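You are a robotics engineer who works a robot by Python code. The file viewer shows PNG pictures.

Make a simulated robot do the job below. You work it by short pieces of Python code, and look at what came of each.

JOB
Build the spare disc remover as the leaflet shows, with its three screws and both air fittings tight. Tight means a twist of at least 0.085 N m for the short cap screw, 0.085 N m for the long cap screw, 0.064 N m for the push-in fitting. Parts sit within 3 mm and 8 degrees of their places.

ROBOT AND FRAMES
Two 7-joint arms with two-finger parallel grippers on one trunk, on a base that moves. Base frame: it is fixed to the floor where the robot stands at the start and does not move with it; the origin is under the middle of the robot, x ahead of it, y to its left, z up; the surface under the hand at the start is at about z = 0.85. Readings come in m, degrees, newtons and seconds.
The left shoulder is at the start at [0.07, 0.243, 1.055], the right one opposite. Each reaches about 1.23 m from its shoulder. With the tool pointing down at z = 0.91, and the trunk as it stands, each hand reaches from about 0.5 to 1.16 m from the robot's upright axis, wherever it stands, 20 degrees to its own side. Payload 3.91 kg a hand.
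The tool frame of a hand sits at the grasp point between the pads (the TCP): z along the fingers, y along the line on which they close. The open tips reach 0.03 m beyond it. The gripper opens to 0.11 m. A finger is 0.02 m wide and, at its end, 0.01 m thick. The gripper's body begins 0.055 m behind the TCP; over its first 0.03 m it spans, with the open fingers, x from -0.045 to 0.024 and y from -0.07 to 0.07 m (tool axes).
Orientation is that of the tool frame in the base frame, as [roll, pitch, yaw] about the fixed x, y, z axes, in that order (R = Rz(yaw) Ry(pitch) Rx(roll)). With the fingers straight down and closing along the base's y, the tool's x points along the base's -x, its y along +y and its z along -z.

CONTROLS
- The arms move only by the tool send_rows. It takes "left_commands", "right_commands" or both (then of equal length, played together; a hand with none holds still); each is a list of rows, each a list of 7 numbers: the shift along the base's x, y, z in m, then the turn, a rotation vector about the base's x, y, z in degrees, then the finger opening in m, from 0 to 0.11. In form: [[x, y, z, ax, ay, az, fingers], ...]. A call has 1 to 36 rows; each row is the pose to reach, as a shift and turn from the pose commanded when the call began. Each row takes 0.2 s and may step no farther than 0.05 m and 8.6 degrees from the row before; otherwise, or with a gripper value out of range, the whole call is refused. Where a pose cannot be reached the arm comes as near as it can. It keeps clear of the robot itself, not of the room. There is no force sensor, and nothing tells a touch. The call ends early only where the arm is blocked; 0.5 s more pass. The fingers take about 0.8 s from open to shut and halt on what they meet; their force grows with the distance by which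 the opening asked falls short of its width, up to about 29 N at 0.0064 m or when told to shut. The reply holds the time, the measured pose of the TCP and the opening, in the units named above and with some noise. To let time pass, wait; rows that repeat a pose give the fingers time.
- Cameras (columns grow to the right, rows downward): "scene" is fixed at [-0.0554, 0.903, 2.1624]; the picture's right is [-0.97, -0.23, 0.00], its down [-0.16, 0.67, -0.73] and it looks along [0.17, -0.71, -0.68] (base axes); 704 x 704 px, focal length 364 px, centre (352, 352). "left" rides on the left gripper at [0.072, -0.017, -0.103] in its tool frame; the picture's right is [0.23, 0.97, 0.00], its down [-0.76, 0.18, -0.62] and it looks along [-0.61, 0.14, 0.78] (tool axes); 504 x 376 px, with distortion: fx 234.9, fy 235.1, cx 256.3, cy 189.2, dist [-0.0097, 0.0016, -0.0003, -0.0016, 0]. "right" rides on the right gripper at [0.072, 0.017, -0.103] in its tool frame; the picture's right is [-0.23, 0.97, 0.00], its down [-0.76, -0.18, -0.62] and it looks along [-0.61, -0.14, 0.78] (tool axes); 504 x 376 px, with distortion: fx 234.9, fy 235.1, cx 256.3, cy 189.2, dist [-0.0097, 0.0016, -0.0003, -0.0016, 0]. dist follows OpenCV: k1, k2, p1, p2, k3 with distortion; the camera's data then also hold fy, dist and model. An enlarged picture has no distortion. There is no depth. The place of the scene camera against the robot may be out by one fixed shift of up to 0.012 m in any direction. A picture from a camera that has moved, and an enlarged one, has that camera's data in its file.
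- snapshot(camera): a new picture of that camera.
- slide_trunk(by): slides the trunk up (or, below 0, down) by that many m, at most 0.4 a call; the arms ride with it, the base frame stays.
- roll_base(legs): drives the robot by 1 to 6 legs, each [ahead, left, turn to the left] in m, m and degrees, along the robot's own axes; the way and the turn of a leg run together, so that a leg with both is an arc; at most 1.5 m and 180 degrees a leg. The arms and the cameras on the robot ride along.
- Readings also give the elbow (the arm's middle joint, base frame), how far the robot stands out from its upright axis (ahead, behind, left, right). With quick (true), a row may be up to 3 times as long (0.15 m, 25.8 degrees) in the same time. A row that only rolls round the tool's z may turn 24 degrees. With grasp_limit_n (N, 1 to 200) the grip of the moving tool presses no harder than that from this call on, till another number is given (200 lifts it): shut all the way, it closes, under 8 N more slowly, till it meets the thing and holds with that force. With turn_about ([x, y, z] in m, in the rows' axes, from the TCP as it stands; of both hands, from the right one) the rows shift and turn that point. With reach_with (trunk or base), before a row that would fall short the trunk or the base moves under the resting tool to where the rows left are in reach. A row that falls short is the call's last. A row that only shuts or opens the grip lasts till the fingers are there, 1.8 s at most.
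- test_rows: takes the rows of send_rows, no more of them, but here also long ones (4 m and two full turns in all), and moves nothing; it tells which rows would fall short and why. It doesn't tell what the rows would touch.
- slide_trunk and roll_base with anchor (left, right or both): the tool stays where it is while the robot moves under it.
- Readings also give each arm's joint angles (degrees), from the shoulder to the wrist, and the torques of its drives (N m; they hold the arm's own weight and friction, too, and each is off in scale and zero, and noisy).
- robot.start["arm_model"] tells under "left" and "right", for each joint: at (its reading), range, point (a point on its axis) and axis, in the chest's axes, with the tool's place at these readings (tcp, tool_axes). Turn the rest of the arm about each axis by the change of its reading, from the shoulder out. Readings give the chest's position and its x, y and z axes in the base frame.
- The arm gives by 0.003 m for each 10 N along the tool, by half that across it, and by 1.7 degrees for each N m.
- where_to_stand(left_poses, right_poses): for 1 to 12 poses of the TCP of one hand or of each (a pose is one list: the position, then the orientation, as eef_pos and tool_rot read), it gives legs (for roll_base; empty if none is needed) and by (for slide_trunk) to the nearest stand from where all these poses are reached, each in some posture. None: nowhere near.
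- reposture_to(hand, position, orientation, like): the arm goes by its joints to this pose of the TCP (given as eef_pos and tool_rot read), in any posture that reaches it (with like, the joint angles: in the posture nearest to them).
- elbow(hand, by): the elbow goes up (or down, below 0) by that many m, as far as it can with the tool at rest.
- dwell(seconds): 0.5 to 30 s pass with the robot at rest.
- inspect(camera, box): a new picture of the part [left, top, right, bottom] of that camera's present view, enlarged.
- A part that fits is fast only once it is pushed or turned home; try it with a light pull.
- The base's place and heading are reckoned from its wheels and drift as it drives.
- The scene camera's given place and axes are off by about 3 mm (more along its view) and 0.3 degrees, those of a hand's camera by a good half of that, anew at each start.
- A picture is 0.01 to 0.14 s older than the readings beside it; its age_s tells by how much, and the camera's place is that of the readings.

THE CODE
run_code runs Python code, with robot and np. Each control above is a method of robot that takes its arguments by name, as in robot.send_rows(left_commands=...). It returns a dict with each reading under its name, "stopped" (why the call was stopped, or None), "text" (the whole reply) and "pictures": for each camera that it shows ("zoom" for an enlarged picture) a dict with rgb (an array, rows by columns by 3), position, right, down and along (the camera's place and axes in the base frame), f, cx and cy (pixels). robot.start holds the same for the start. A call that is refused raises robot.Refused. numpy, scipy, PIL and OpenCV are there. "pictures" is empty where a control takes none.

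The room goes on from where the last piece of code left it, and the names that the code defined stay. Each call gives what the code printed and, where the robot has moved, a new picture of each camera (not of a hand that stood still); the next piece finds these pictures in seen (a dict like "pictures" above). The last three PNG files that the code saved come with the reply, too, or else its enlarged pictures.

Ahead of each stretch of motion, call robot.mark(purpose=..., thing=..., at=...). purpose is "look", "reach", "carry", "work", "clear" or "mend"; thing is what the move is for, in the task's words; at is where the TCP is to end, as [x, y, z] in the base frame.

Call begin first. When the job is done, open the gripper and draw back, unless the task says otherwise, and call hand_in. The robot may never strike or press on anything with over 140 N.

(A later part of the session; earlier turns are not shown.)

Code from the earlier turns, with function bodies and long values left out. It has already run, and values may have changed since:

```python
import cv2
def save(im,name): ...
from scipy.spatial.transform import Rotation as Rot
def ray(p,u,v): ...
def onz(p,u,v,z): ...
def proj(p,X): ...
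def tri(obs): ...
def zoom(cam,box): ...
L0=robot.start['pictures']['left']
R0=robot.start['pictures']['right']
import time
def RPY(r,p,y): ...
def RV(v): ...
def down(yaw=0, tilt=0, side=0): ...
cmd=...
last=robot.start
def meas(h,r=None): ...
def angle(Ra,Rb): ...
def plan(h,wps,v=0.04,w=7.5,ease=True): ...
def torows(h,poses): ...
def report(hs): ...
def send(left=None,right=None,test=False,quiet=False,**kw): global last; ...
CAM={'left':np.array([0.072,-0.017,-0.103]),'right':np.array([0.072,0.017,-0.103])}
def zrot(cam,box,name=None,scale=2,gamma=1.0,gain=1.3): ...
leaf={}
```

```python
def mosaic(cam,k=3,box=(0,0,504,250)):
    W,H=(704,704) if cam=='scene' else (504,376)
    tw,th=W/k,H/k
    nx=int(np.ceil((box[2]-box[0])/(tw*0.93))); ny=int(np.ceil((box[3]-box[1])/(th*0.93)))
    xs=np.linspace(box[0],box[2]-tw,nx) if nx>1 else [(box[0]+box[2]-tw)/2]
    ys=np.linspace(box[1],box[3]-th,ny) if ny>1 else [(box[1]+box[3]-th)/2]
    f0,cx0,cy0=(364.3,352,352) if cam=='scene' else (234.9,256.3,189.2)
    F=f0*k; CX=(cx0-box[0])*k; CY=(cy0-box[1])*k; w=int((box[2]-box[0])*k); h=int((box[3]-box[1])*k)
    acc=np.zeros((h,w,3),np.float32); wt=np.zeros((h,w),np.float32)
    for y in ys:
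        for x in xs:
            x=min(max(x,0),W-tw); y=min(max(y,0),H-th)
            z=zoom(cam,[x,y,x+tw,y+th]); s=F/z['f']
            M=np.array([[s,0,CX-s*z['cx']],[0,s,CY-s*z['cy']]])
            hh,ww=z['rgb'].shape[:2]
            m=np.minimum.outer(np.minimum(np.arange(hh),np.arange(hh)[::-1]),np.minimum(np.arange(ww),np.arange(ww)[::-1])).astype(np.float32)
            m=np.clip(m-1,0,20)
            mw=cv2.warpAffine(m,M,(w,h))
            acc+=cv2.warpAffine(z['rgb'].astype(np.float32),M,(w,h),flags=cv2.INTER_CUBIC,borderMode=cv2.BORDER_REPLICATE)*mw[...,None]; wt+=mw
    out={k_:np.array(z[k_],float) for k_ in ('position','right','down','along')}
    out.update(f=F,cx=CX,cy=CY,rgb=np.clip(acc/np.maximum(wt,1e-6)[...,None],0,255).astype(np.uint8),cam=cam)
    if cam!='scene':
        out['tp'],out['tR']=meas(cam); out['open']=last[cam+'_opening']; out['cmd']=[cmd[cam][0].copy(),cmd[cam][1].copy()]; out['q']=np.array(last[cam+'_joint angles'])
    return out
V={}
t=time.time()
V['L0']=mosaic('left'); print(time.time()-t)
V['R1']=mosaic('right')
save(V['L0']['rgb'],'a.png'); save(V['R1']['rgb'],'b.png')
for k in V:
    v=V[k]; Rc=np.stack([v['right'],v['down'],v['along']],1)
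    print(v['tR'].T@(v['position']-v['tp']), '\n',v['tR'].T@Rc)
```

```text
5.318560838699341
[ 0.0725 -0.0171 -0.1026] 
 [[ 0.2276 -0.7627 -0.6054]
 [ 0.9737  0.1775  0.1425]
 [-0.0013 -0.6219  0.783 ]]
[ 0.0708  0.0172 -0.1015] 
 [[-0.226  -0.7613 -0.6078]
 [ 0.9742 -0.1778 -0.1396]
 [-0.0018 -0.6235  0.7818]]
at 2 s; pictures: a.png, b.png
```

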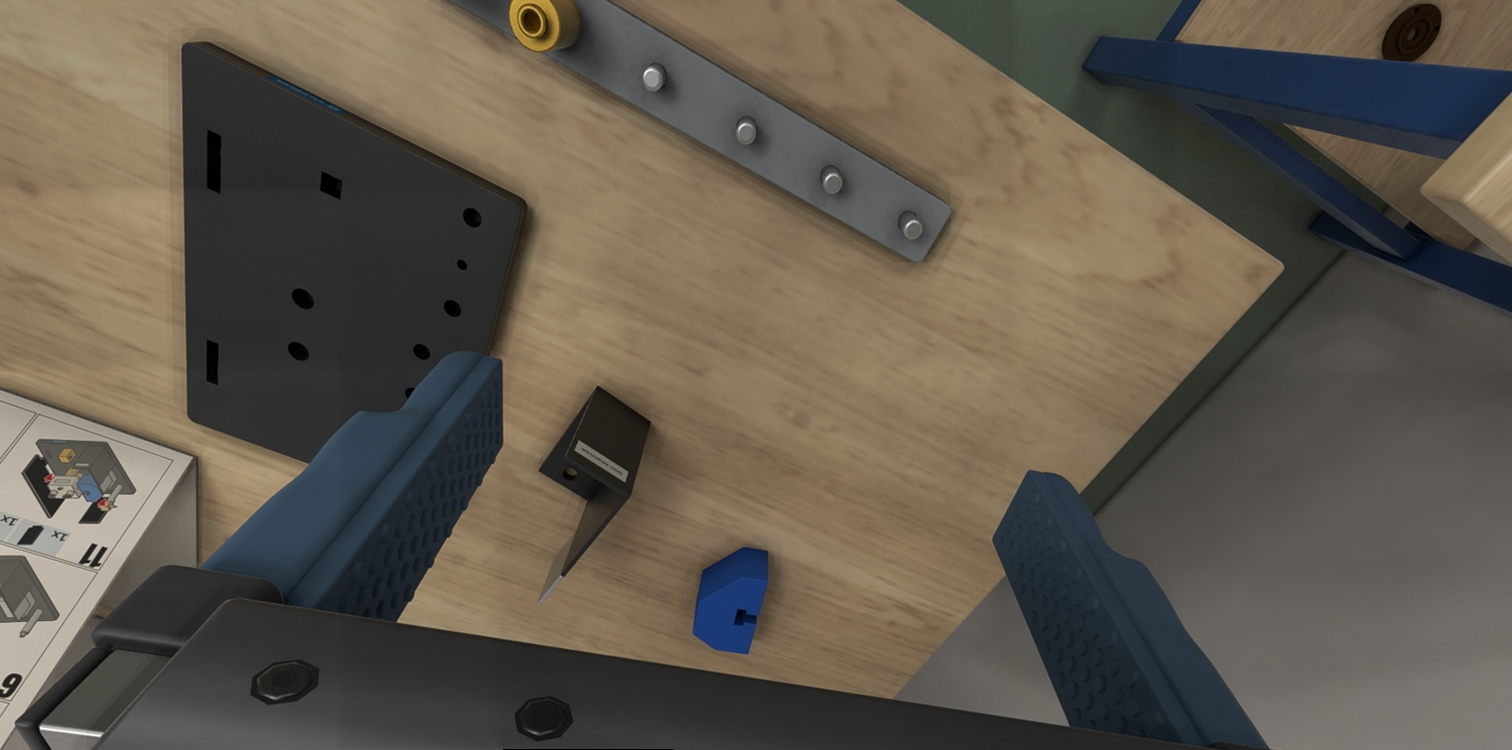

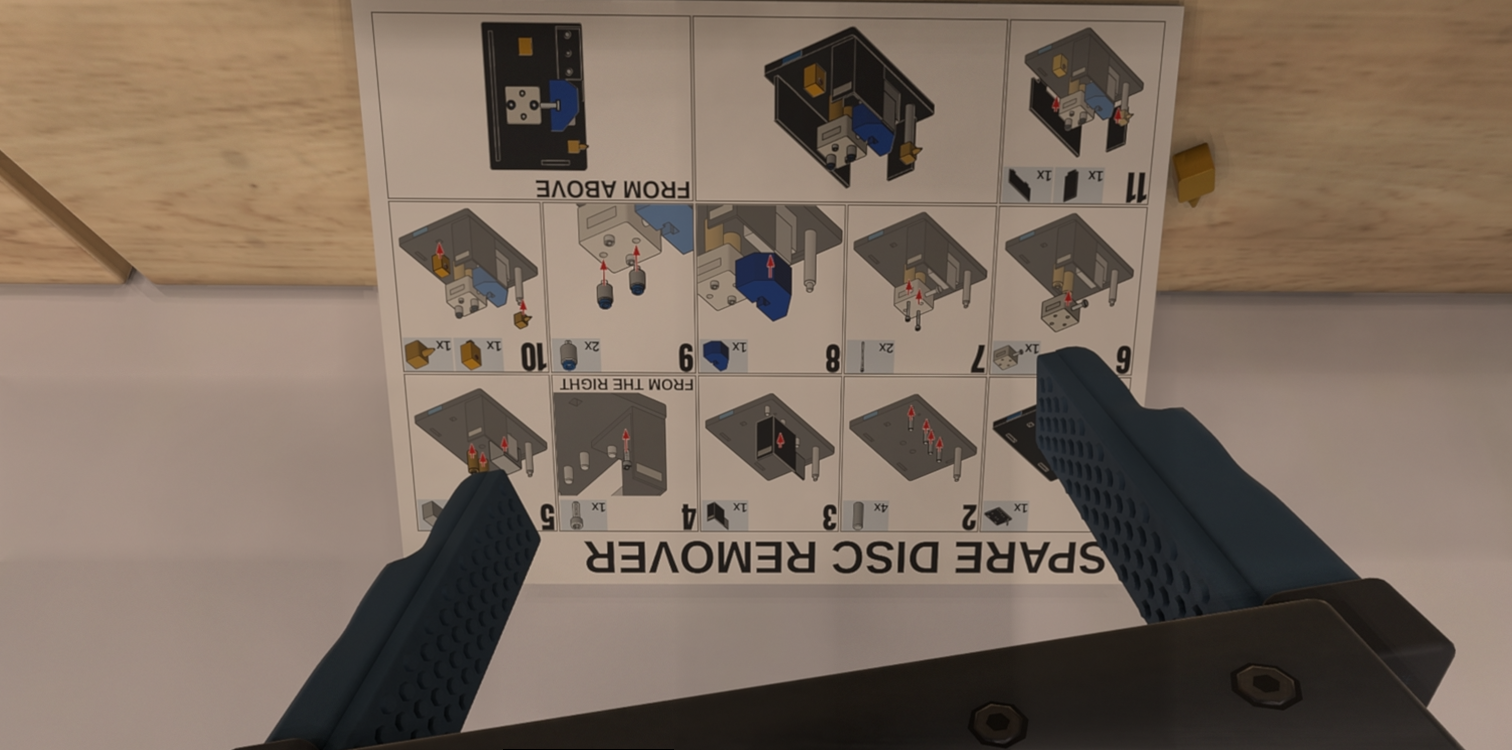

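```python
v=V['L0']
for n,u,w,z in [('p4',653,77,.878),('p3',746,131,.878),('p2',832,181,.878),('p1',911,227,.878),('sp',533,18,.905),('hA',472,217,.862),('hS',462,265,.862),('hB',452,308,.862),('hC',421,351,.862),('hD',412,393,.862),('s1',302,298,.862),('s2',298,351,.862),('sq',331,185,.862),('cNR',183,43,.862),('cNL',523,203,.862),('cFR',188,418,.862),('tab',1283,265,.85),('tab2',893,697,.85),('tab3',895,0,.85)]:
    print(n,onz(v,u,w,z))
print('nozzle',onz(V['R1'],1195,180,.87),'wall',onz(V['R1'],1450,300,.85),onz(V['R1'],300,283,.85))
YAW=-13.0
pL=np.array([0.585,0.02,0.985]); RL=down(YAW)
Robs=down(77,30); pobs=np.array([0.69,-0.40,1.07])-Robs@CAM['right']; print(pobs)
pa=plan('left',[(pL,RL,0.03)],v=0.03)
pb=plan('right',[(pobs+[0,0,0.05],RV([0,0,-10])@Robs,0.11),(pobs,Robs,0.11)],v=0.03,w=7.5)
print(len(pa),len(pb))
send(left=pa,right=pb,test=True);
```

```text
p4 [0.6012 0.0175 0.878 ]
p3 [0.6129 0.0662 0.878 ]
p2 [0.6246 0.1149 0.878 ]
p1 [0.6363 0.1632 0.878 ]
sp [ 0.5895 -0.033   0.905 ]
hA [ 0.6902 -0.0749  0.862 ]
hS [ 0.718  -0.0813  0.862 ]
hB [ 0.7451 -0.0881  0.862 ]
hC [ 0.7772 -0.1083  0.862 ]
hD [ 0.8079 -0.116   0.862 ]
s1 [ 0.7593 -0.1754  0.862 ]
s2 [ 0.7947 -0.1835  0.862 ]
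sq [ 0.6911 -0.1495  0.862 ]
cNR [ 0.6415 -0.211   0.862 ]
cNL [ 0.6764 -0.0472  0.862 ]
cFR [ 0.8604 -0.2631  0.862 ]
tab [0.6104 0.3954 0.85  ]
tab2 [1.0323 0.2965 0.85  ]
tab3 [0.5457 0.1261 0.85  ]
nozzle [ 0.9968 -0.242   0.87  ] wall [1.1912 0.0073 0.85  ] [ 0.9614 -0.8807  0.85  ]
[ 0.7322 -0.2929  1.0168]
8 12
every row is in reach
at 2 s; pictures: scene
```

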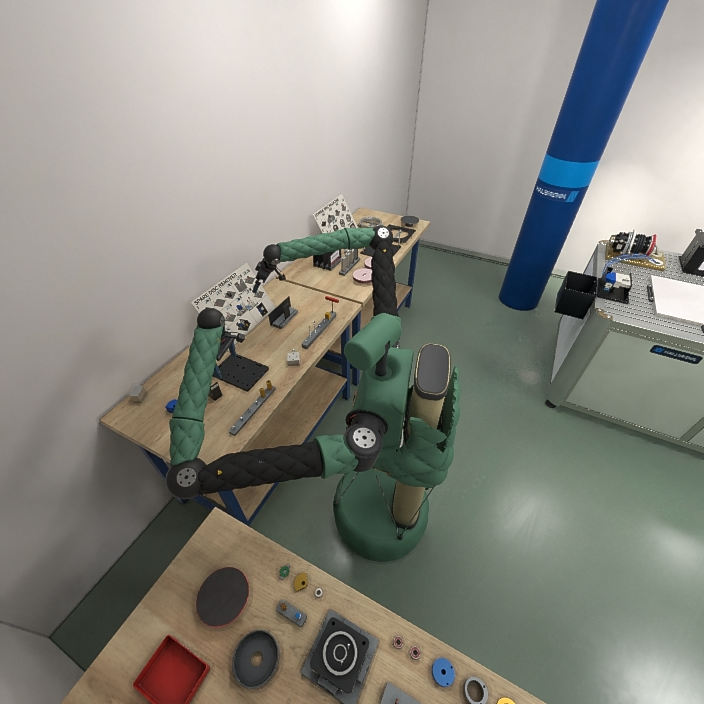

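```python
robot.mark(purpose='reach',thing='dowel pin',at=pL.tolist())
pa=plan('left',[(pL,RL,0.03,12)])
r=send(left=pa,right=pb)
print(r['text'])
```

```text
left pos [0.5855 0.0221 0.9854] err mm [0.5 2.1 0.4] rot err [0.14 0.17 0.1 ] open 0.03 t 6.0
right pos [ 0.7303 -0.2907  1.0199] err mm [-1.8758  2.1884  3.1006] rot err [ 0.31  0.02 -0.15] open 0.1101 t 6.0
clock: 6.0
left_eef_pos: [0.5855, 0.0221, 0.9854]
left_tool_rot: [179.9, -0.2, 167.1]
left_opening: 0.03
left_joint angles: [100.5, 34.8, -86.3, 122.8, -77.7, 93.4, -104.2]
left_joint torques: [39.56, -2.2, 18.27, -5.88, -0.13, -0.14, -0.21]
left_elbow: [0.5297, 0.5202, 1.1468]
right_eef_pos: [0.7303, -0.2907, 1.0199]
right_tool_rot: [179.9, 30.3, -103.2]
right_opening: 0.1101
right_joint angles: [-45.6, 121.7, 48.5, 110.1, 129.5, -57.2, -42.2]
right_joint torques: [28.88, 22.93, 17.81, -6.37, 0.44, 0.36, 0.22]
right_elbow: [0.3072, -0.6904, 1.2576]
left joints allow a turn about the tool's z of: [70.0, -310.0]
right joints allow a turn about the tool's z of: [240.0, -130.0]
trunk travel left (down, up): [-0.5, 0.44]
robot x, y, heading: [0.0023, -0.0039, -0.0]
stands out: [0.801, 0.27, 0.597, 0.789]
chest position: [0.0079, -0.002, 1.0568]
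chest axes: [[1.0, 0.0, -0.0088], [0.0, 1.0, 0.002], [0.0088, -0.002, 1.0]]
at 6 s; pictures: scene, right, left
```

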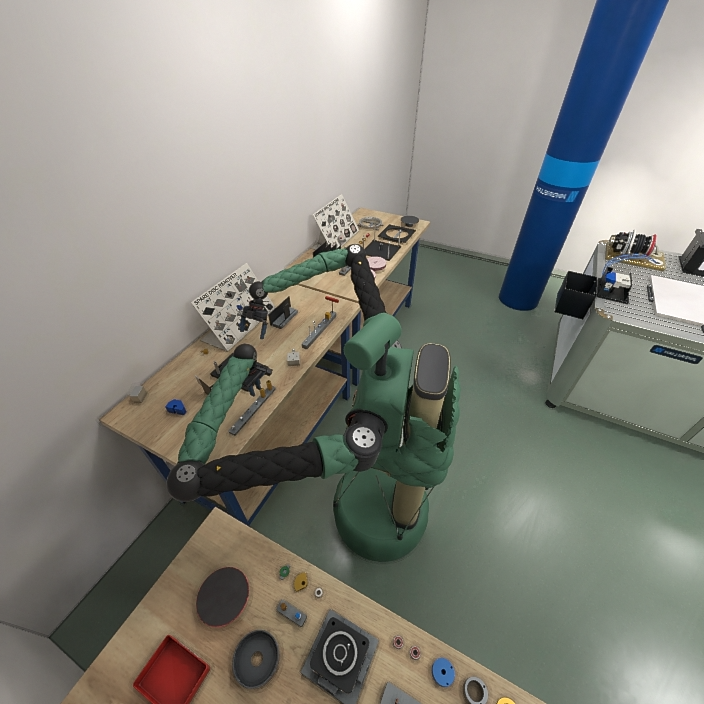

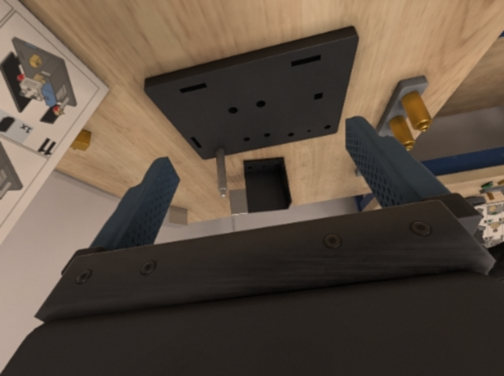

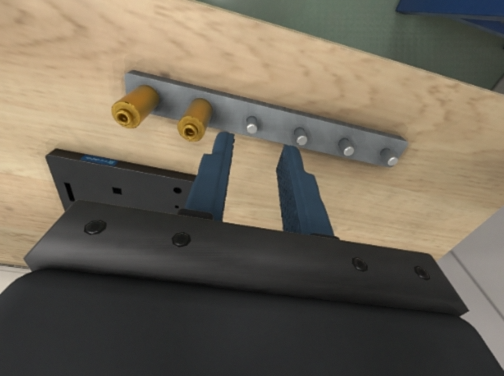

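```python
HE={}
for h,k in (('left',L0),('right',R0)):
    tp,tR=meas(h,robot.start); Rc=np.stack([k['right'],k['down'],k['along']],1)
    print(tR.T@(k['position']-tp),'\n',tR.T@Rc)
def nomHE(h):
    s=1 if h=='left' else -1
    Rc=np.array([[0.2270*s,-0.7626,-0.6058],[0.9739,0.1772*s,0.1420*s],[0,-0.6222,0.7829]])
    U,_,Vt=np.linalg.svd(Rc); return np.array([0.0723,-0.0173*s,-0.1032]),U@Vt
def camR(v):
    U,_,Vt=np.linalg.svd(np.stack([v['right'],v['down'],v['along']],1)); return U@Vt
def toolpose(v,h):
    t,Rc=nomHE(h); R=camR(v)@Rc.T; return np.array(v['position'])-R@t,R
V['L2']=mosaic('left'); V['R2']=mosaic('right')
for k,h in (('L0','left'),('R1','right'),('L2','left'),('R2','right')):
    p,R=toolpose(V[k],h); print(k,p,(p-V[k]['cmd'][0])*1000,Rot.from_matrix(R@V[k]['cmd'][1].T).as_rotvec(degrees=True))
save(V['L2']['rgb'],'a.png'); save(V['R2']['rgb'],'b.png')
```

```text
[ 0.0723 -0.017  -0.1028] 
 [[ 0.2276 -0.7633 -0.6046]
 [ 0.9737  0.178   0.1417]
 [-0.0005 -0.6211  0.7838]]
[ 0.0723  0.0176 -0.1038] 
 [[-0.2262 -0.7626 -0.606 ]
 [ 0.9741 -0.1763 -0.1418]
 [ 0.0013 -0.6224  0.7827]]
L0 [0.6351 0.0827 1.1913] [-0.1619 -0.0024 -0.793 ] [0.141  0.0285 0.0347]
R1 [ 0.7263 -0.4532  1.1947] [0.0907 3.6376 2.817 ] [ 0.1716 -0.1383  0.0526]
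L2 [0.5839 0.0223 0.9857] [-1.0781  2.3262  0.7487] [0.1278 0.1183 0.234 ]
R2 [ 0.7316 -0.2924  1.0184] [-0.5735  0.5259  1.5706] [ 0.2753  0.0303 -0.15  ]
at 6 s; pictures: a.png, b.png
```

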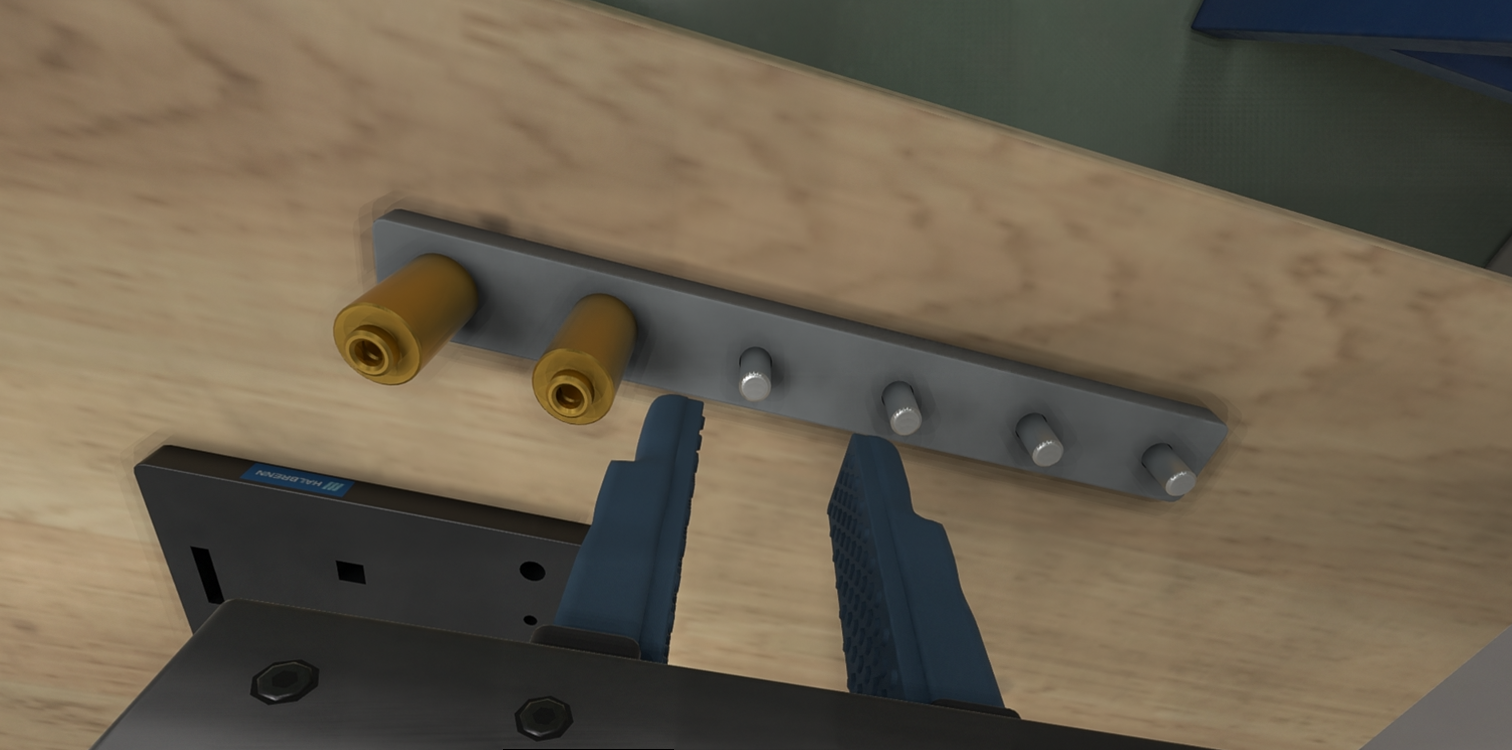

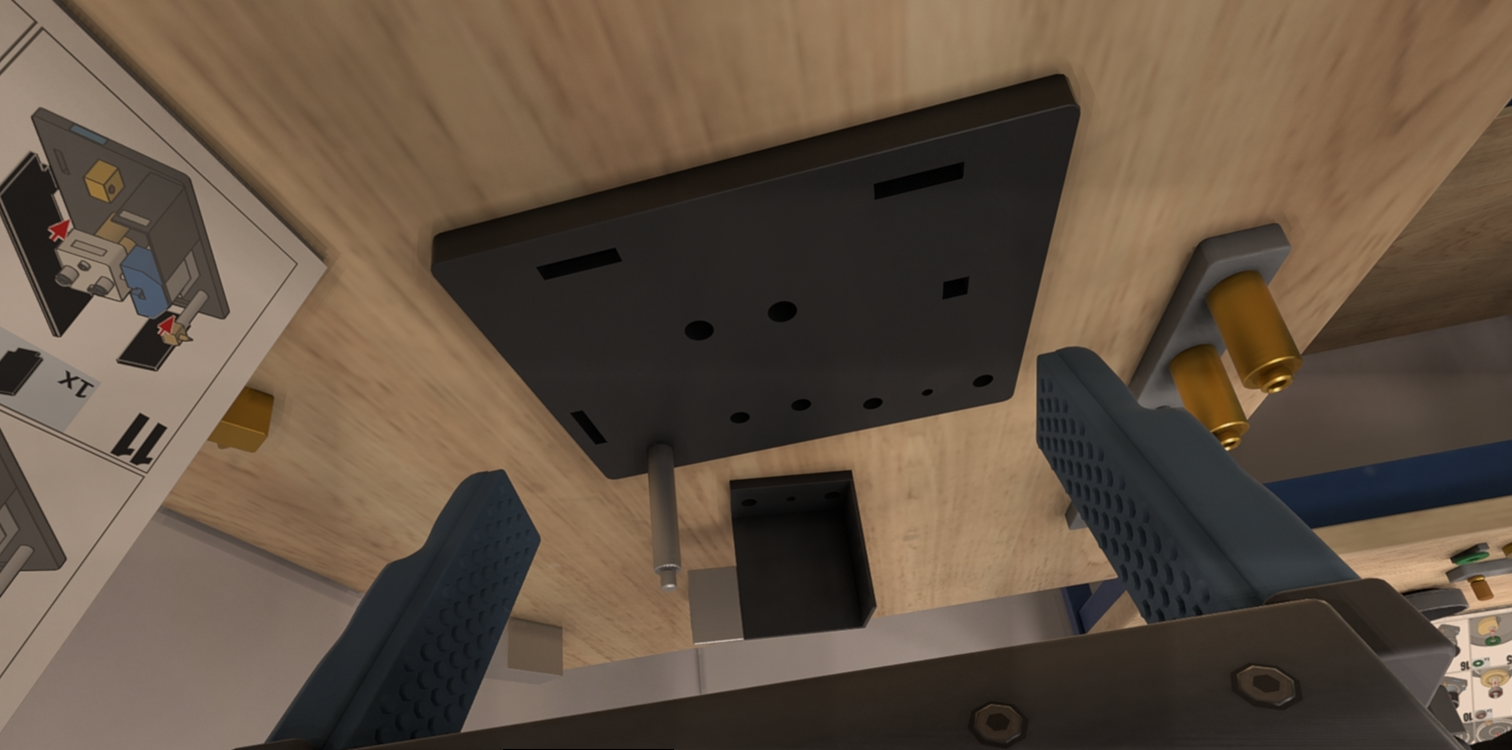

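```python
for i in range(4):
    last=robot.dwell(seconds=0.5); report(['left','right'])
    for h in ('left','right'):
        p,R=toolpose(robot.snapshot(camera=h)['pictures'][h],h); print('    pic',h,(p-cmd[h][0])*1000,Rot.from_matrix(R@cmd[h][1].T).as_rotvec(degrees=True))
    print(last['chest position'],last['left_joint torques'],last['right_joint torques'])
```

```text
left pos [0.5855 0.0218 0.985 ] err mm [0.5 1.8 0. ] rot err [0.16 0.27 0.1 ] open 0.03 t 6.5
right pos [ 0.7304 -0.2907  1.0198] err mm [-1.7758  2.1884  3.0006] rot err [ 0.31  0.02 -0.15] open 0.1101 t 6.5
    pic left [-1.1155  2.0529  0.3222] [0.138  0.1389 0.2405]
    pic right [-0.4635  0.5173  1.361 ] [ 0.2716  0.0339 -0.1571]
[0.008, -0.002, 1.0568] [40.36, -1.97, 18.56, -5.56, -0.09, -0.11, -0.17] [29.54, 22.18, 18.17, -6.76, 0.49, 0.34, 0.1]
left pos [0.5855 0.0218 0.985 ] err mm [0.5 1.8 0. ] rot err [0.16 0.27 0.1 ] open 0.03 t 7.0
right pos [ 0.7303 -0.2907  1.0199] err mm [-1.8758  2.1884  3.1006] rot err [ 0.31  0.02 -0.15] open 0.1101 t 7.0
    pic left [-1.1155  2.0529  0.4222] [0.138  0.1389 0.2405]
    pic right [-0.4703  0.5204  1.4619] [ 0.272   0.0336 -0.1533]
[0.008, -0.002, 1.0568] [40.18, -1.71, 18.62, -5.69, -0.17, -0.18, -0.16] [29.89, 22.43, 18.69, -6.7, 0.41, 0.29, 0.08]
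left pos [0.5855 0.0218 0.985 ] err mm [0.5 1.8 0. ] rot err [0.16 0.27 0.1 ] open 0.03 t 7.5
right pos [ 0.7303 -0.2907  1.0199] err mm [-1.8758  2.1884  3.1006] rot err [ 0.31  0.02 -0.15] open 0.1101 t 7.5
    pic left [-1.1155  2.0529  0.4222] [0.138  0.1389 0.2405]
    pic right [-0.462   0.5203  1.4685] [ 0.275   0.0322 -0.1571]
[0.008, -0.002, 1.0568] [39.93, -1.94, 18.42, -5.93, -0.17, -0.17, -0.16] [28.81, 21.97, 17.24, -6.97, 0.38, 0.29, 0.1]
left pos [0.5855 0.0218 0.985 ] err mm [0.5 1.8 0. ] rot err [0.16 0.27 0.1 ] open 0.03 t 8.1
right pos [ 0.7303 -0.2907  1.0199] err mm [-1.8758  2.1884  3.1006] rot err [ 0.31  0.02 -0.15] open 0.1101 t 8.1
    pic left [-1.1155  2.0529  0.4222] [0.138  0.1389 0.2405]
    pic right [-0.4606  0.5222  1.4735] [ 0.2776  0.0322 -0.1578]
[0.008, -0.002, 1.0568] [39.82, -2.03, 18.52, -5.84, -0.11, -0.11, -0.16] [28.65, 22.43, 17.68, -7.01, 0.39, 0.37, 0.15]
at 8 s; pictures: scene
```

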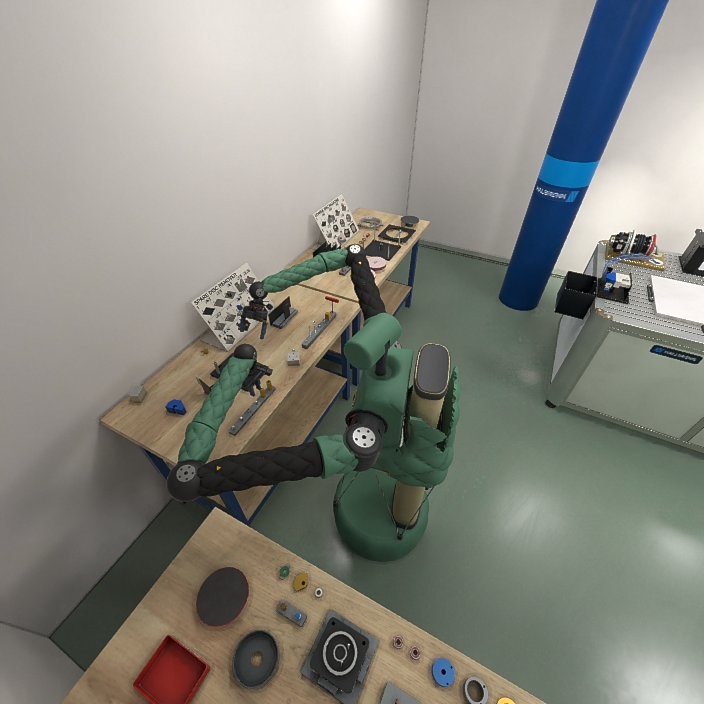

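```python
def toolcam(v,h):
    t,Rc=nomHE(h); return dict(position=t.copy(),right=Rc[:,0],down=Rc[:,1],along=Rc[:,2],f=v['f'],cx=v['cx'],cy=v['cy'])
def crop(v,u,w,r=40,s=6,gain=1.0,gamma=1.0,grid=10,marks=(),ry=None):
    ry=ry or r
    u0,w0=int(round(u-r)),int(round(w-ry))
    M=np.array([[s,0,-u0*s],[0,s,-w0*s]],float)
    im=cv2.warpAffine(v['rgb'],M,(int(2*r*s),int(2*ry*s)),flags=cv2.INTER_CUBIC)
    im=np.clip(255*(im/255.*gain)**gamma,0,255).astype(np.uint8).copy()
    if grid:
        for g in range((u0//grid+1)*grid,u0+2*r,grid):
            cv2.line(im,(int((g-u0)*s),0),(int((g-u0)*s),6),(255,255,0),1)
            if g%(2*grid)==0: cv2.putText(im,str(g),(int((g-u0)*s)-12,18),0,0.4,(255,255,0),1)
        for g in range((w0//grid+1)*grid,w0+2*ry,grid):
            cv2.line(im,(0,int((g-w0)*s)),(6,int((g-w0)*s)),(255,255,0),1)
            if g%(2*grid)==0: cv2.putText(im,str(g),(8,int((g-w0)*s)+4),0,0.4,(255,255,0),1)
    for m in marks:
        m=np.atleast_2d(m)
        for q in m:
            c=(int(round((q[0]-u0)*s*16)),int(round((q[1]-w0)*s*16)))
            cv2.circle(im,c,16 if len(m)>1 else 32,(255,0,0),-1,cv2.LINE_AA,4)
    return im
def sheet(ims,cols=3,name='a.png'):
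    h=max(i.shape[0] for i in ims); w=max(i.shape[1] for i in ims); rows=(len(ims)+cols-1)//cols
    S=np.zeros((rows*h,min(cols,len(ims))*w,3),np.uint8)
    for k,i in enumerate(ims): S[(k//cols)*h:(k//cols)*h+i.shape[0],(k%cols)*w:(k%cols)*w+i.shape[1]]=i
    save(S,name)
sheet([crop(V['L0'],480,410,70,4,1.6),crop(V['L0'],1030,510,70,4,1.6),crop(V['L2'],680,450,70,4,1.6),crop(V['L2'],860,480,70,4,1.6)],2)
print('A',tri([(V['L0'],472,217),(V['L2'],532,570),(V['R2'],982,380)]))
print('S',tri([(V['L0'],462,265),(V['L2'],530,620),(V['R2'],927,392)]))
print('sq',tri([(V['L0'],331,185),(V['L2'],350,572),(V['R2'],956,287)]))
print('B',tri([(V['L0'],452,308),(V['R2'],872,403)]))
print('C',tri([(V['L0'],421,351),(V['R2'],801,404)]))
print('s1',tri([(V['L0'],302,298),(V['R2'],782,311)]))
print('s2',tri([(V['L0'],298,351),(V['R2'],699,329)]))
print('p4',tri([(V['L0'],653,77),(V['L2'],755,385)]))
print('p1',tri([(V['L0'],911,227),(V['L2'],1180,481)]))
print('sp',tri([(V['L0'],530,20),(V['L2'],570,397),(V['R2'],1229,445)]))
```

```text
A (array([ 0.6905, -0.0745,  0.8626]), [0.0005423451941688627, 0.00027611933286161215, 0.0003262779764953134])
S (array([ 0.7179, -0.0808,  0.8629]), [0.0002999849956347624, 0.00032757403997532954, 8.893604774543746e-05])
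sq (array([ 0.6908, -0.1488,  0.8633]), [0.0001219821372557077, 0.0005651444549179559, 0.00045428078828849085])
B (array([ 0.7451, -0.0879,  0.8627]), [0.00034588189624494965, 0.00034588189624467974])
C (array([ 0.7771, -0.1081,  0.8626]), [0.00021874220268937084, 0.00021874220268930866])
s1 (array([ 0.7589, -0.1749,  0.863 ]), [3.3535354825214576e-05, 3.3535354825190914e-05])
s2 (array([ 0.7943, -0.1832,  0.8624]), [0.0001969578667640946, 0.00019695786676381067])
p4 (array([0.6007, 0.0181, 0.8833]), [3.331807806634553e-05, 3.33180780662831e-05])
p1 (array([0.6351, 0.1623, 0.8828]), [0.00044020654872345974, 0.000440206548723526])
sp (array([ 0.5902, -0.0309,  0.9153]), [0.0007792233415234033, 0.0006199968804402572, 0.00028956608568752364])
at 8 s; pictures: a.png
```

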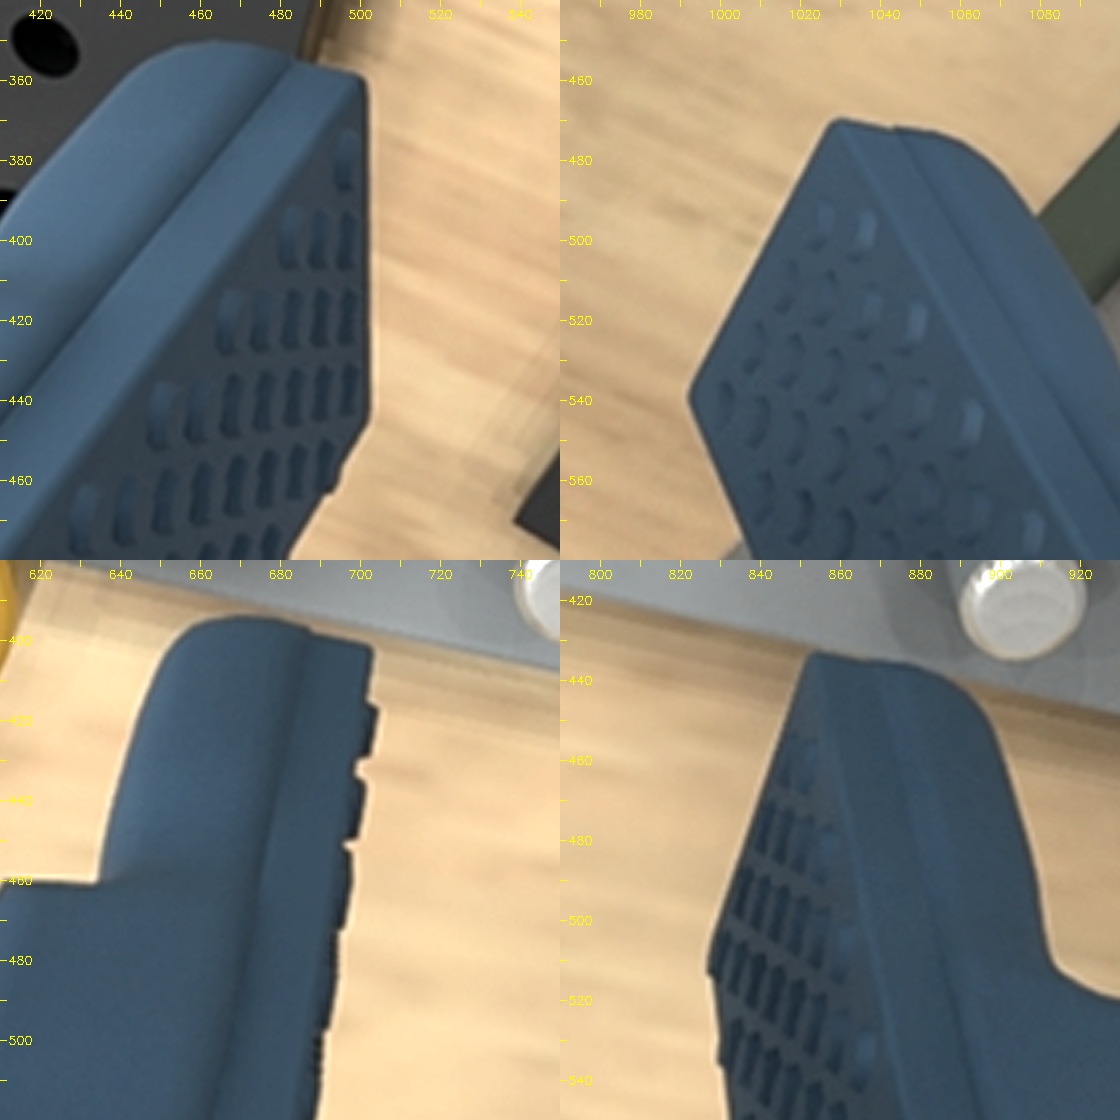

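```python
def fingertri(h,obs,sgn):
    o=[]
    for v,u,w,op in obs:
        c=toolcam(v,h); c['position']=c['position']-np.array([0,sgn*op/2,0]); o.append((c,u,w))
    return tri(o)
print(fingertri('left',[(V['L0'],501.5,359,.1102),(V['L2'],703.5,401.5,.03)],-1))
print(fingertri('left',[(V['L0'],1028.5,469,.1102),(V['L2'],852.3,433,.03)],1))
print(fingertri('left',[(V['L0'],992,539.5,.1102),(V['L2'],826.8,510.5,.03)],1))
def ony(c,u,w,y):
    o,d=ray(c,u,w); return o+d*(y-o[1])/d[1]
c=toolcam(V['L0'],'left')
print(ony(c,501.5,359,-.0551),ony(c,503,445,-.0551),ony(c,1028.5,469,.0551),ony(c,992,539.5,.0551))
sheet([crop(V['R2'],1060,400,70,4,2.2),crop(V['R2'],500,510,70,4,2.2)],2)
```

```text
(array([ 0.0079, -0.0009,  0.0305]), [6.0698173974521096e-05, 6.069817397449737e-05])
(array([0.0082, 0.0007, 0.0305]), [0.00017194264162710896, 0.0001719426416270994])
(array([-0.0112,  0.0008,  0.03  ]), [0.0003933608798746583, 0.0003933608798746644])
[ 0.0095 -0.0551  0.0272] [-0.01   -0.0551  0.028 ] [0.009  0.0551 0.0292] [-0.01    0.0551  0.0288]
at 8 s; pictures: a.png
```

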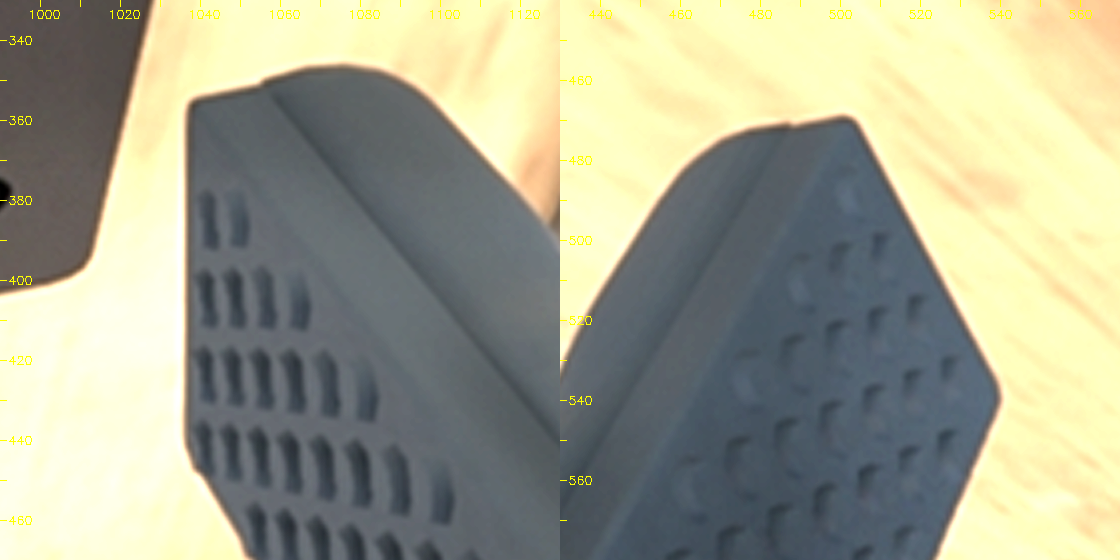

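```python
from scipy import ndimage as ndi, optimize as opt
def look(cam,X,k=6,n=1):
    s=robot.snapshot(camera=cam)['pictures'][cam]; u,w=proj(s,X)
    W,H=(704,704) if cam=='scene' else (504,376)
    tw,th=W/k,H/k
    x=min(max(u-tw/2,0),W-tw); y=min(max(w-th/2,0),H-th)
    z=dict(zoom(cam,[x,y,x+tw,y+th]))
    if n>1:
        acc=z['rgb'].astype(np.float32)
        for i in range(n-1): acc+=zoom(cam,[x,y,x+tw,y+th])['rgb']
        z['rgb']=(acc/n).round().astype(np.uint8)
    z['cam']=cam; return z
def view(cam,X,k=6,half=(84,63)):
    s=robot.snapshot(camera=cam)['pictures'][cam]; u,w=proj(s,X)
    return mosaic(cam,k,(max(0,u-half[0]),max(0,w-half[1]),min(504,u+half[0]),min(376,w+half[1])))
def gray(v):
    if 'g' not in v: v['g']=v['rgb'].astype(np.float32).mean(2)
    return v['g']
def samp(v,X,ch=None):
    q=np.atleast_2d(proj(v,X.reshape(-1,3)))
    im=gray(v) if ch is None else ch
    return ndi.map_coordinates(im,[q[:,1],q[:,0]],order=1,mode='nearest').reshape(X.shape[:-1])
def fitcirc(v,C,r,sign=1,span=0.0012,arc=(0,360),it=3,fixr=False,ch=None):
    """circle on a level plane; sign=+1: brighter outside"""
    C=np.array(C,float); th=np.radians(np.linspace(arc[0],arc[1],72,endpoint=False))
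    for k in range(it):
        sp=span if k==0 else span*0.6
        rs=np.linspace(r-sp,r+sp,61)
        X=C+np.stack([np.outer(np.cos(th),rs),np.outer(np.sin(th),rs),np.zeros((72,61))],-1)
        I=ndi.gaussian_filter(samp(v,X,ch),(0.7,2.0),mode='nearest'); G=np.gradient(I,axis=1); G=np.abs(G) if sign==0 else sign*G
        j=G[:,2:-2].argmax(1)+2; w=np.sqrt(np.maximum(G[np.arange(72),j],1e-6)); w/=np.median(w)
        P=np.stack([np.cos(th)*rs[j],np.sin(th)*rs[j]],1)
        s=opt.least_squares(lambda a:w*(np.hypot(P[:,0]-a[0],P[:,1]-a[1])-(r if fixr else a[2])),[0,0,r],loss='soft_l1',f_scale=0.00008,x_scale=1e-3)
        C[:2]+=s.x[:2]; r=r if fixr else s.x[2]
    return C,r,float(np.median(np.abs(s.fun)))
def circ(C,r,n=40):
    th=np.linspace(0,2*np.pi,n,endpoint=False); return np.array(C)+r*np.stack([np.cos(th),np.sin(th),0*th],1)
ZP=0.8628
H0={'A':([.6905,-.0745],.005),'S':([.7179,-.0808],.0025),'B':([.7451,-.0879],.005),'C':([.7771,-.1081],.005),'D':([.8070,-.1155],.005),'s1':([.7589,-.1749],.006),'s2':([.7943,-.1832],.006)}
V['R2h']=mosaic('right',6,(170,70,350,210))
obs={}
for n,(c,r) in H0.items():
    for k in ('L0','L2','R2h'):
        if (k=='L2' and n not in 'AS') or (k=='L0' and n=='D'): continue
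        C,rr,e=fitcirc(V[k],[*c,ZP],r,span=0.0018); obs[n,k]=proj(V[k],C); print(n,k,C*1000,round(rr*2000,2),round(e*1000,3))
    o=[(V[k],*obs[m,k]) for m,k in obs if m==n]
    if len(o)>1: X,e=tri(o); print('    tri',X*1000,np.array(e)*1000)
save(np.clip(V['R2h']['rgb']*2.0,0,255),'a.png')
```

```text
A L0 [690.1279 -74.7784 862.8   ] 10.14 0.037
A L2 [691.0108 -74.3209 862.8   ] 10.19 0.031
A R2h [690.7018 -74.0476 862.8   ] 10.23 0.037
    tri [690.5069 -74.4467 863.0644] [0.5014 0.38   0.1883]
S L0 [717.4499 -81.2916 862.8   ] 5.59 0.038
S L2 [718.2902 -80.743  862.8   ] 5.62 0.035
S R2h [718.0463 -80.8064 862.8   ] 5.74 0.036
    tri [717.8567 -80.9677 862.9259] [0.5127 0.4268 0.17  ]
B L0 [744.7105 -87.7803 862.8   ] 10.11 0.037
B R2h [745.4111 -87.4631 862.8   ] 10.26 0.033
    tri [745.0557 -87.7824 862.8467] [0.3153 0.3153]
C L0 [ 777.0234 -107.8511  862.8   ] 10.12 0.045
C R2h [ 777.7162 -107.7511  862.8   ] 10.3 0.036
    tri [ 777.3988 -107.9116  862.747 ] [0.2909 0.2909]
D R2h [ 808.9514 -115.4645  862.8   ] 10.29 0.026
s1 L0 [ 759.1554 -174.7296  862.8   ] 12.19 0.062
s1 R2h [ 759.2163 -174.3749  862.8   ] 12.41 0.028
    tri [ 759.1114 -174.6242  862.9889] [0.0203 0.0203]
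s2 L0 [ 794.2484 -183.056   862.8   ] 12.2 0.04
s2 R2h [ 794.3952 -183.079   862.8   ] 12.44 0.001
    tri [ 794.3433 -183.0868  862.7549] [0.0439 0.0439]
at 8 s; pictures: a.png
```

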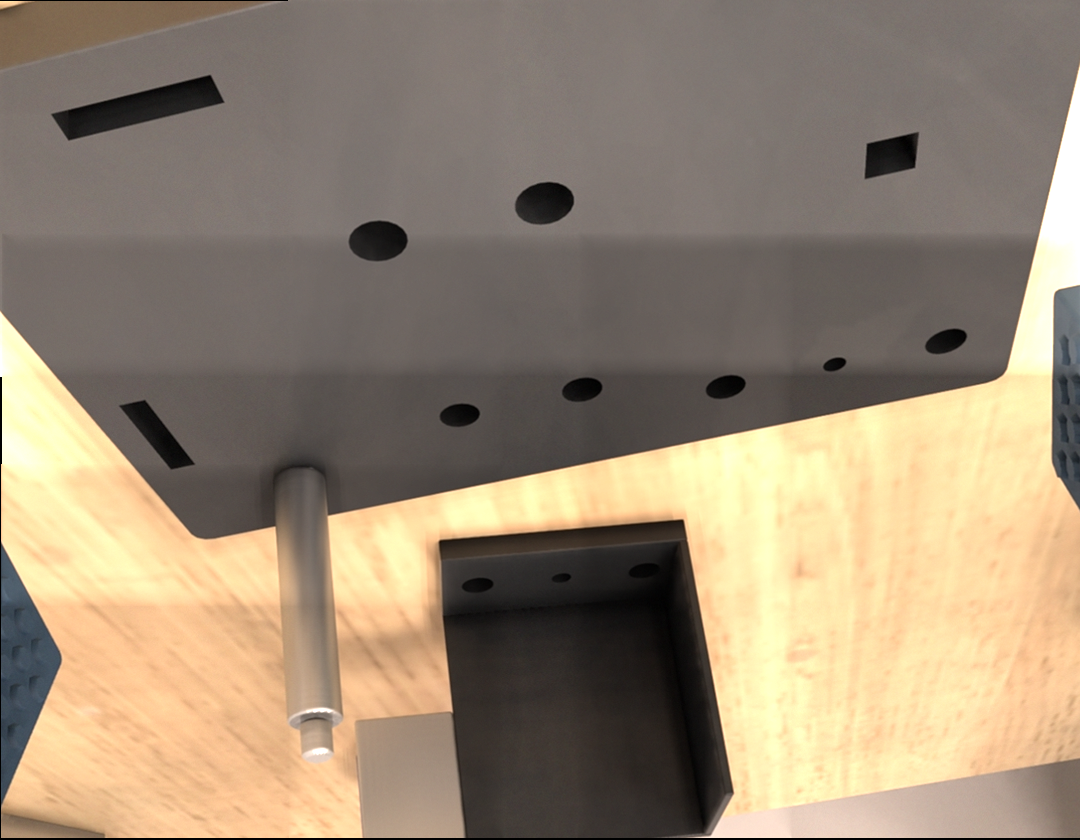

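```python
V['L2h']=mosaic('left',6,(100,70,320,160))
save(V['L2h']['rgb'],'a.png')
sheet([crop(V['L2h'],*proj(V['L2h'],[.6007,.0181,.876]),80,4),crop(V['L2h'],*proj(V['L2h'],[.6123,.0665,.876]),80,4)],2,'b.png')
```

```text
at 8 s; pictures: a.png, b.png
```

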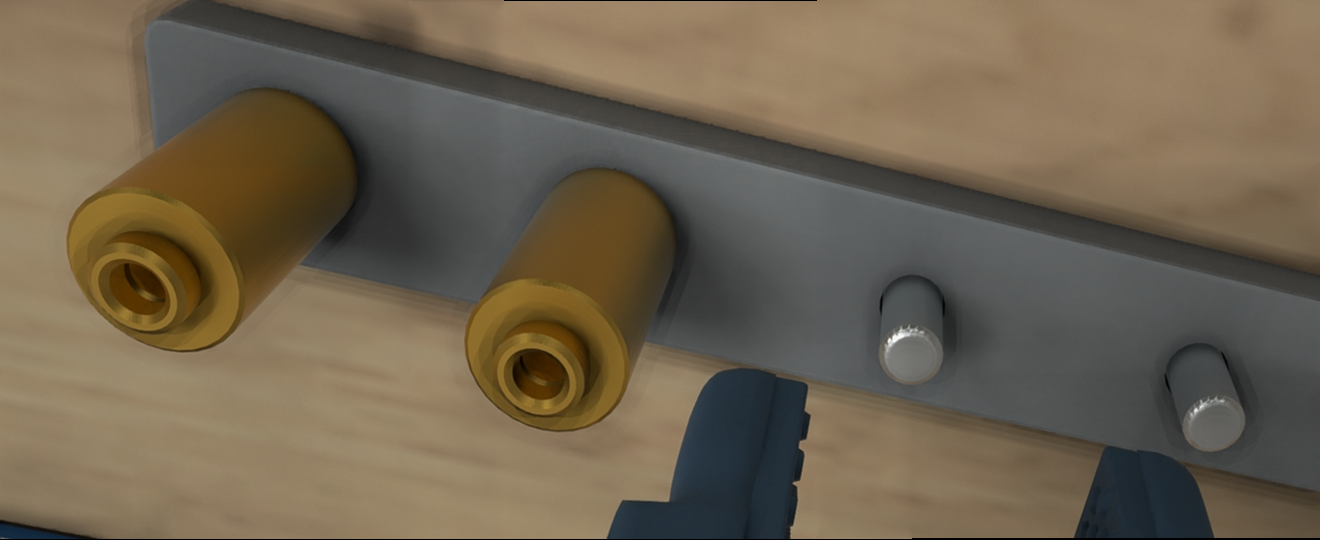

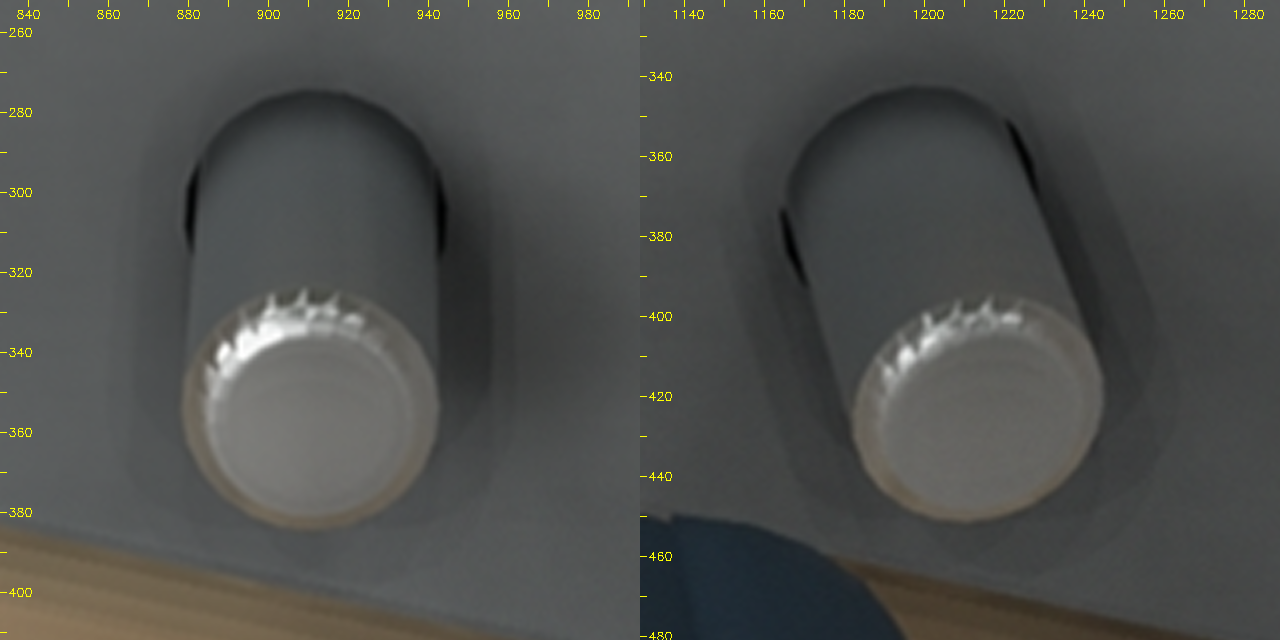

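```python
PIN={}
for n,c in {'p4':[.6007,.0181],'p3':[.6122,.0663],'p2':[.6237,.1144],'p1':[.6351,.1625]}.items():
    o=[]
    for k in ('L0','L2h' if n in('p4','p3') else 'L2'):
        C,rr,e=fitcirc(V[k],[*c,.8825],.0049,sign=-1,span=0.0008); o.append((V[k],*proj(V[k],C))); print(n,k,C*1000,round(rr*2000,2),round(e*1000,3))
    X,e=tri(o); PIN[n]=X; print('   tri',X*1000,np.array(e)*1000)
# rack top from the hole rim
for z in (.858,.860,.862,.864):
    print(z,onz(V['L2h'],912,303,z)*1000)
ims=[]
for k in ('L0','L2h'):
    ims.append(crop(V[k],*proj(V[k],PIN['p4']),60,4,marks=[proj(V[k],circ(PIN['p4'],.0049))]))
sheet(ims,2)
```

```text
p4 L0 [601.7807  17.7614 882.5   ] 9.22 0.079
p4 L2h [601.6738  18.2812 882.5   ] 9.11 0.075
   tri [601.7064  18.0271 882.6437] [0.2694 0.2694]
p3 L0 [613.3471  66.3672 882.5   ] 9.2 0.1
p3 L2h [613.0515  66.3854 882.5   ] 9.92 0.019
   tri [613.3924  66.4351 881.9312] [0.0893 0.0893]
p2 L0 [624.9039 114.9026 882.5   ] 9.35 0.098
p2 L2 [624.5367 114.8931 882.5   ] 9.75 0.131
   tri [624.9356 115.0541 881.9357] [0.1218 0.1218]
p1 L0 [636.4433 163.4166 882.5   ] 9.5 0.078
p1 L2 [636.0236 163.4062 882.5   ] 9.78 0.103
   tri [636.45   163.6362 881.9948] [0.1557 0.1557]
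0.858 [603.2331  17.7836 858.    ]
0.86 [602.4235  17.8107 860.    ]
0.862 [601.6138  17.8377 862.    ]
0.864 [600.8042  17.8647 864.    ]
at 8 s; pictures: a.png
```

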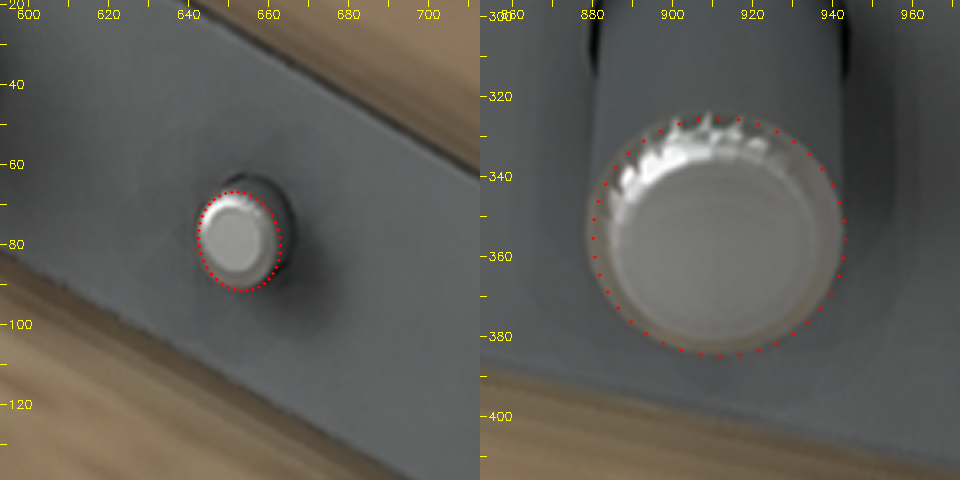

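```python
TOFF={'left':np.array([-0.0015,-0.0001,0.0003]),'right':np.zeros(3)}
def tcp(h,v=None):
    v=v or robot.snapshot(camera=h)['pictures'][h]
    p,R=toolpose(v,h); return p+R@TOFF[h],R
def bias(h):
    p,R=tcp(h); return p-cmd[h][0],R@cmd[h][1].T
def show(h):
    p,R=tcp(h); print(h,'tcp',(p*1000).round(2),'bias',((p-cmd[h][0])*1000).round(2),'rot',Rot.from_matrix(R@cmd[h][1].T).as_rotvec(degrees=True).round(2),'eef-tcp',((meas(h)[0]-p)*1000).round(2),'open',last[h+'_opening'],'t',last['clock'])
    return p,R
def aim(h,wps,b=None,**kw):
    """waypoints as wanted true poses; takes off the present bias"""
    db,dR=b or bias(h); out=[]
    for wp in wps:
        out.append((None if wp[0] is None else np.array(wp[0],float)-db,None if wp[1] is None else dR.T@wp[1],*wp[2:]))
    return plan(h,out,**kw)
YAW=-13.5; RL=down(YAW)
U=np.array([np.cos(np.radians(YAW)),np.sin(np.radians(YAW)),0]); W_=np.array([-U[1],U[0],0]); Z=np.array([0,0,1.])
g=np.array([.6017,.0183,.9013])
robot.mark(purpose='reach',thing='dowel pin',at=g.tolist())
send(left=aim('left',[(g+Z*0.03,RL,0.022,3),(g,RL,0.022,3)]),quiet=True); show('left')
v=V['L3']=mosaic('left',3); 
z=view('left',PIN['p4'],6,(60,45))
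C,rr,e=fitcirc(z,[.6017,.0183,.882],.005,sign=-1,span=0.0008); print(C*1000,rr*2000,e)
save(z['rgb'],'a.png')
```

```text
left tcp [603.78  17.33 900.97] bias [ 2.4   0.66 -0.21] rot [ 0.13  0.08 -0.02] eef-tcp [-2.28  0.37  2.13] open 0.0222 t 9.7
[602.9411  17.6903 882.    ] 9.204693174976114 0.00012676921174417866
at 10 s; pictures: scene, left, a.png
```

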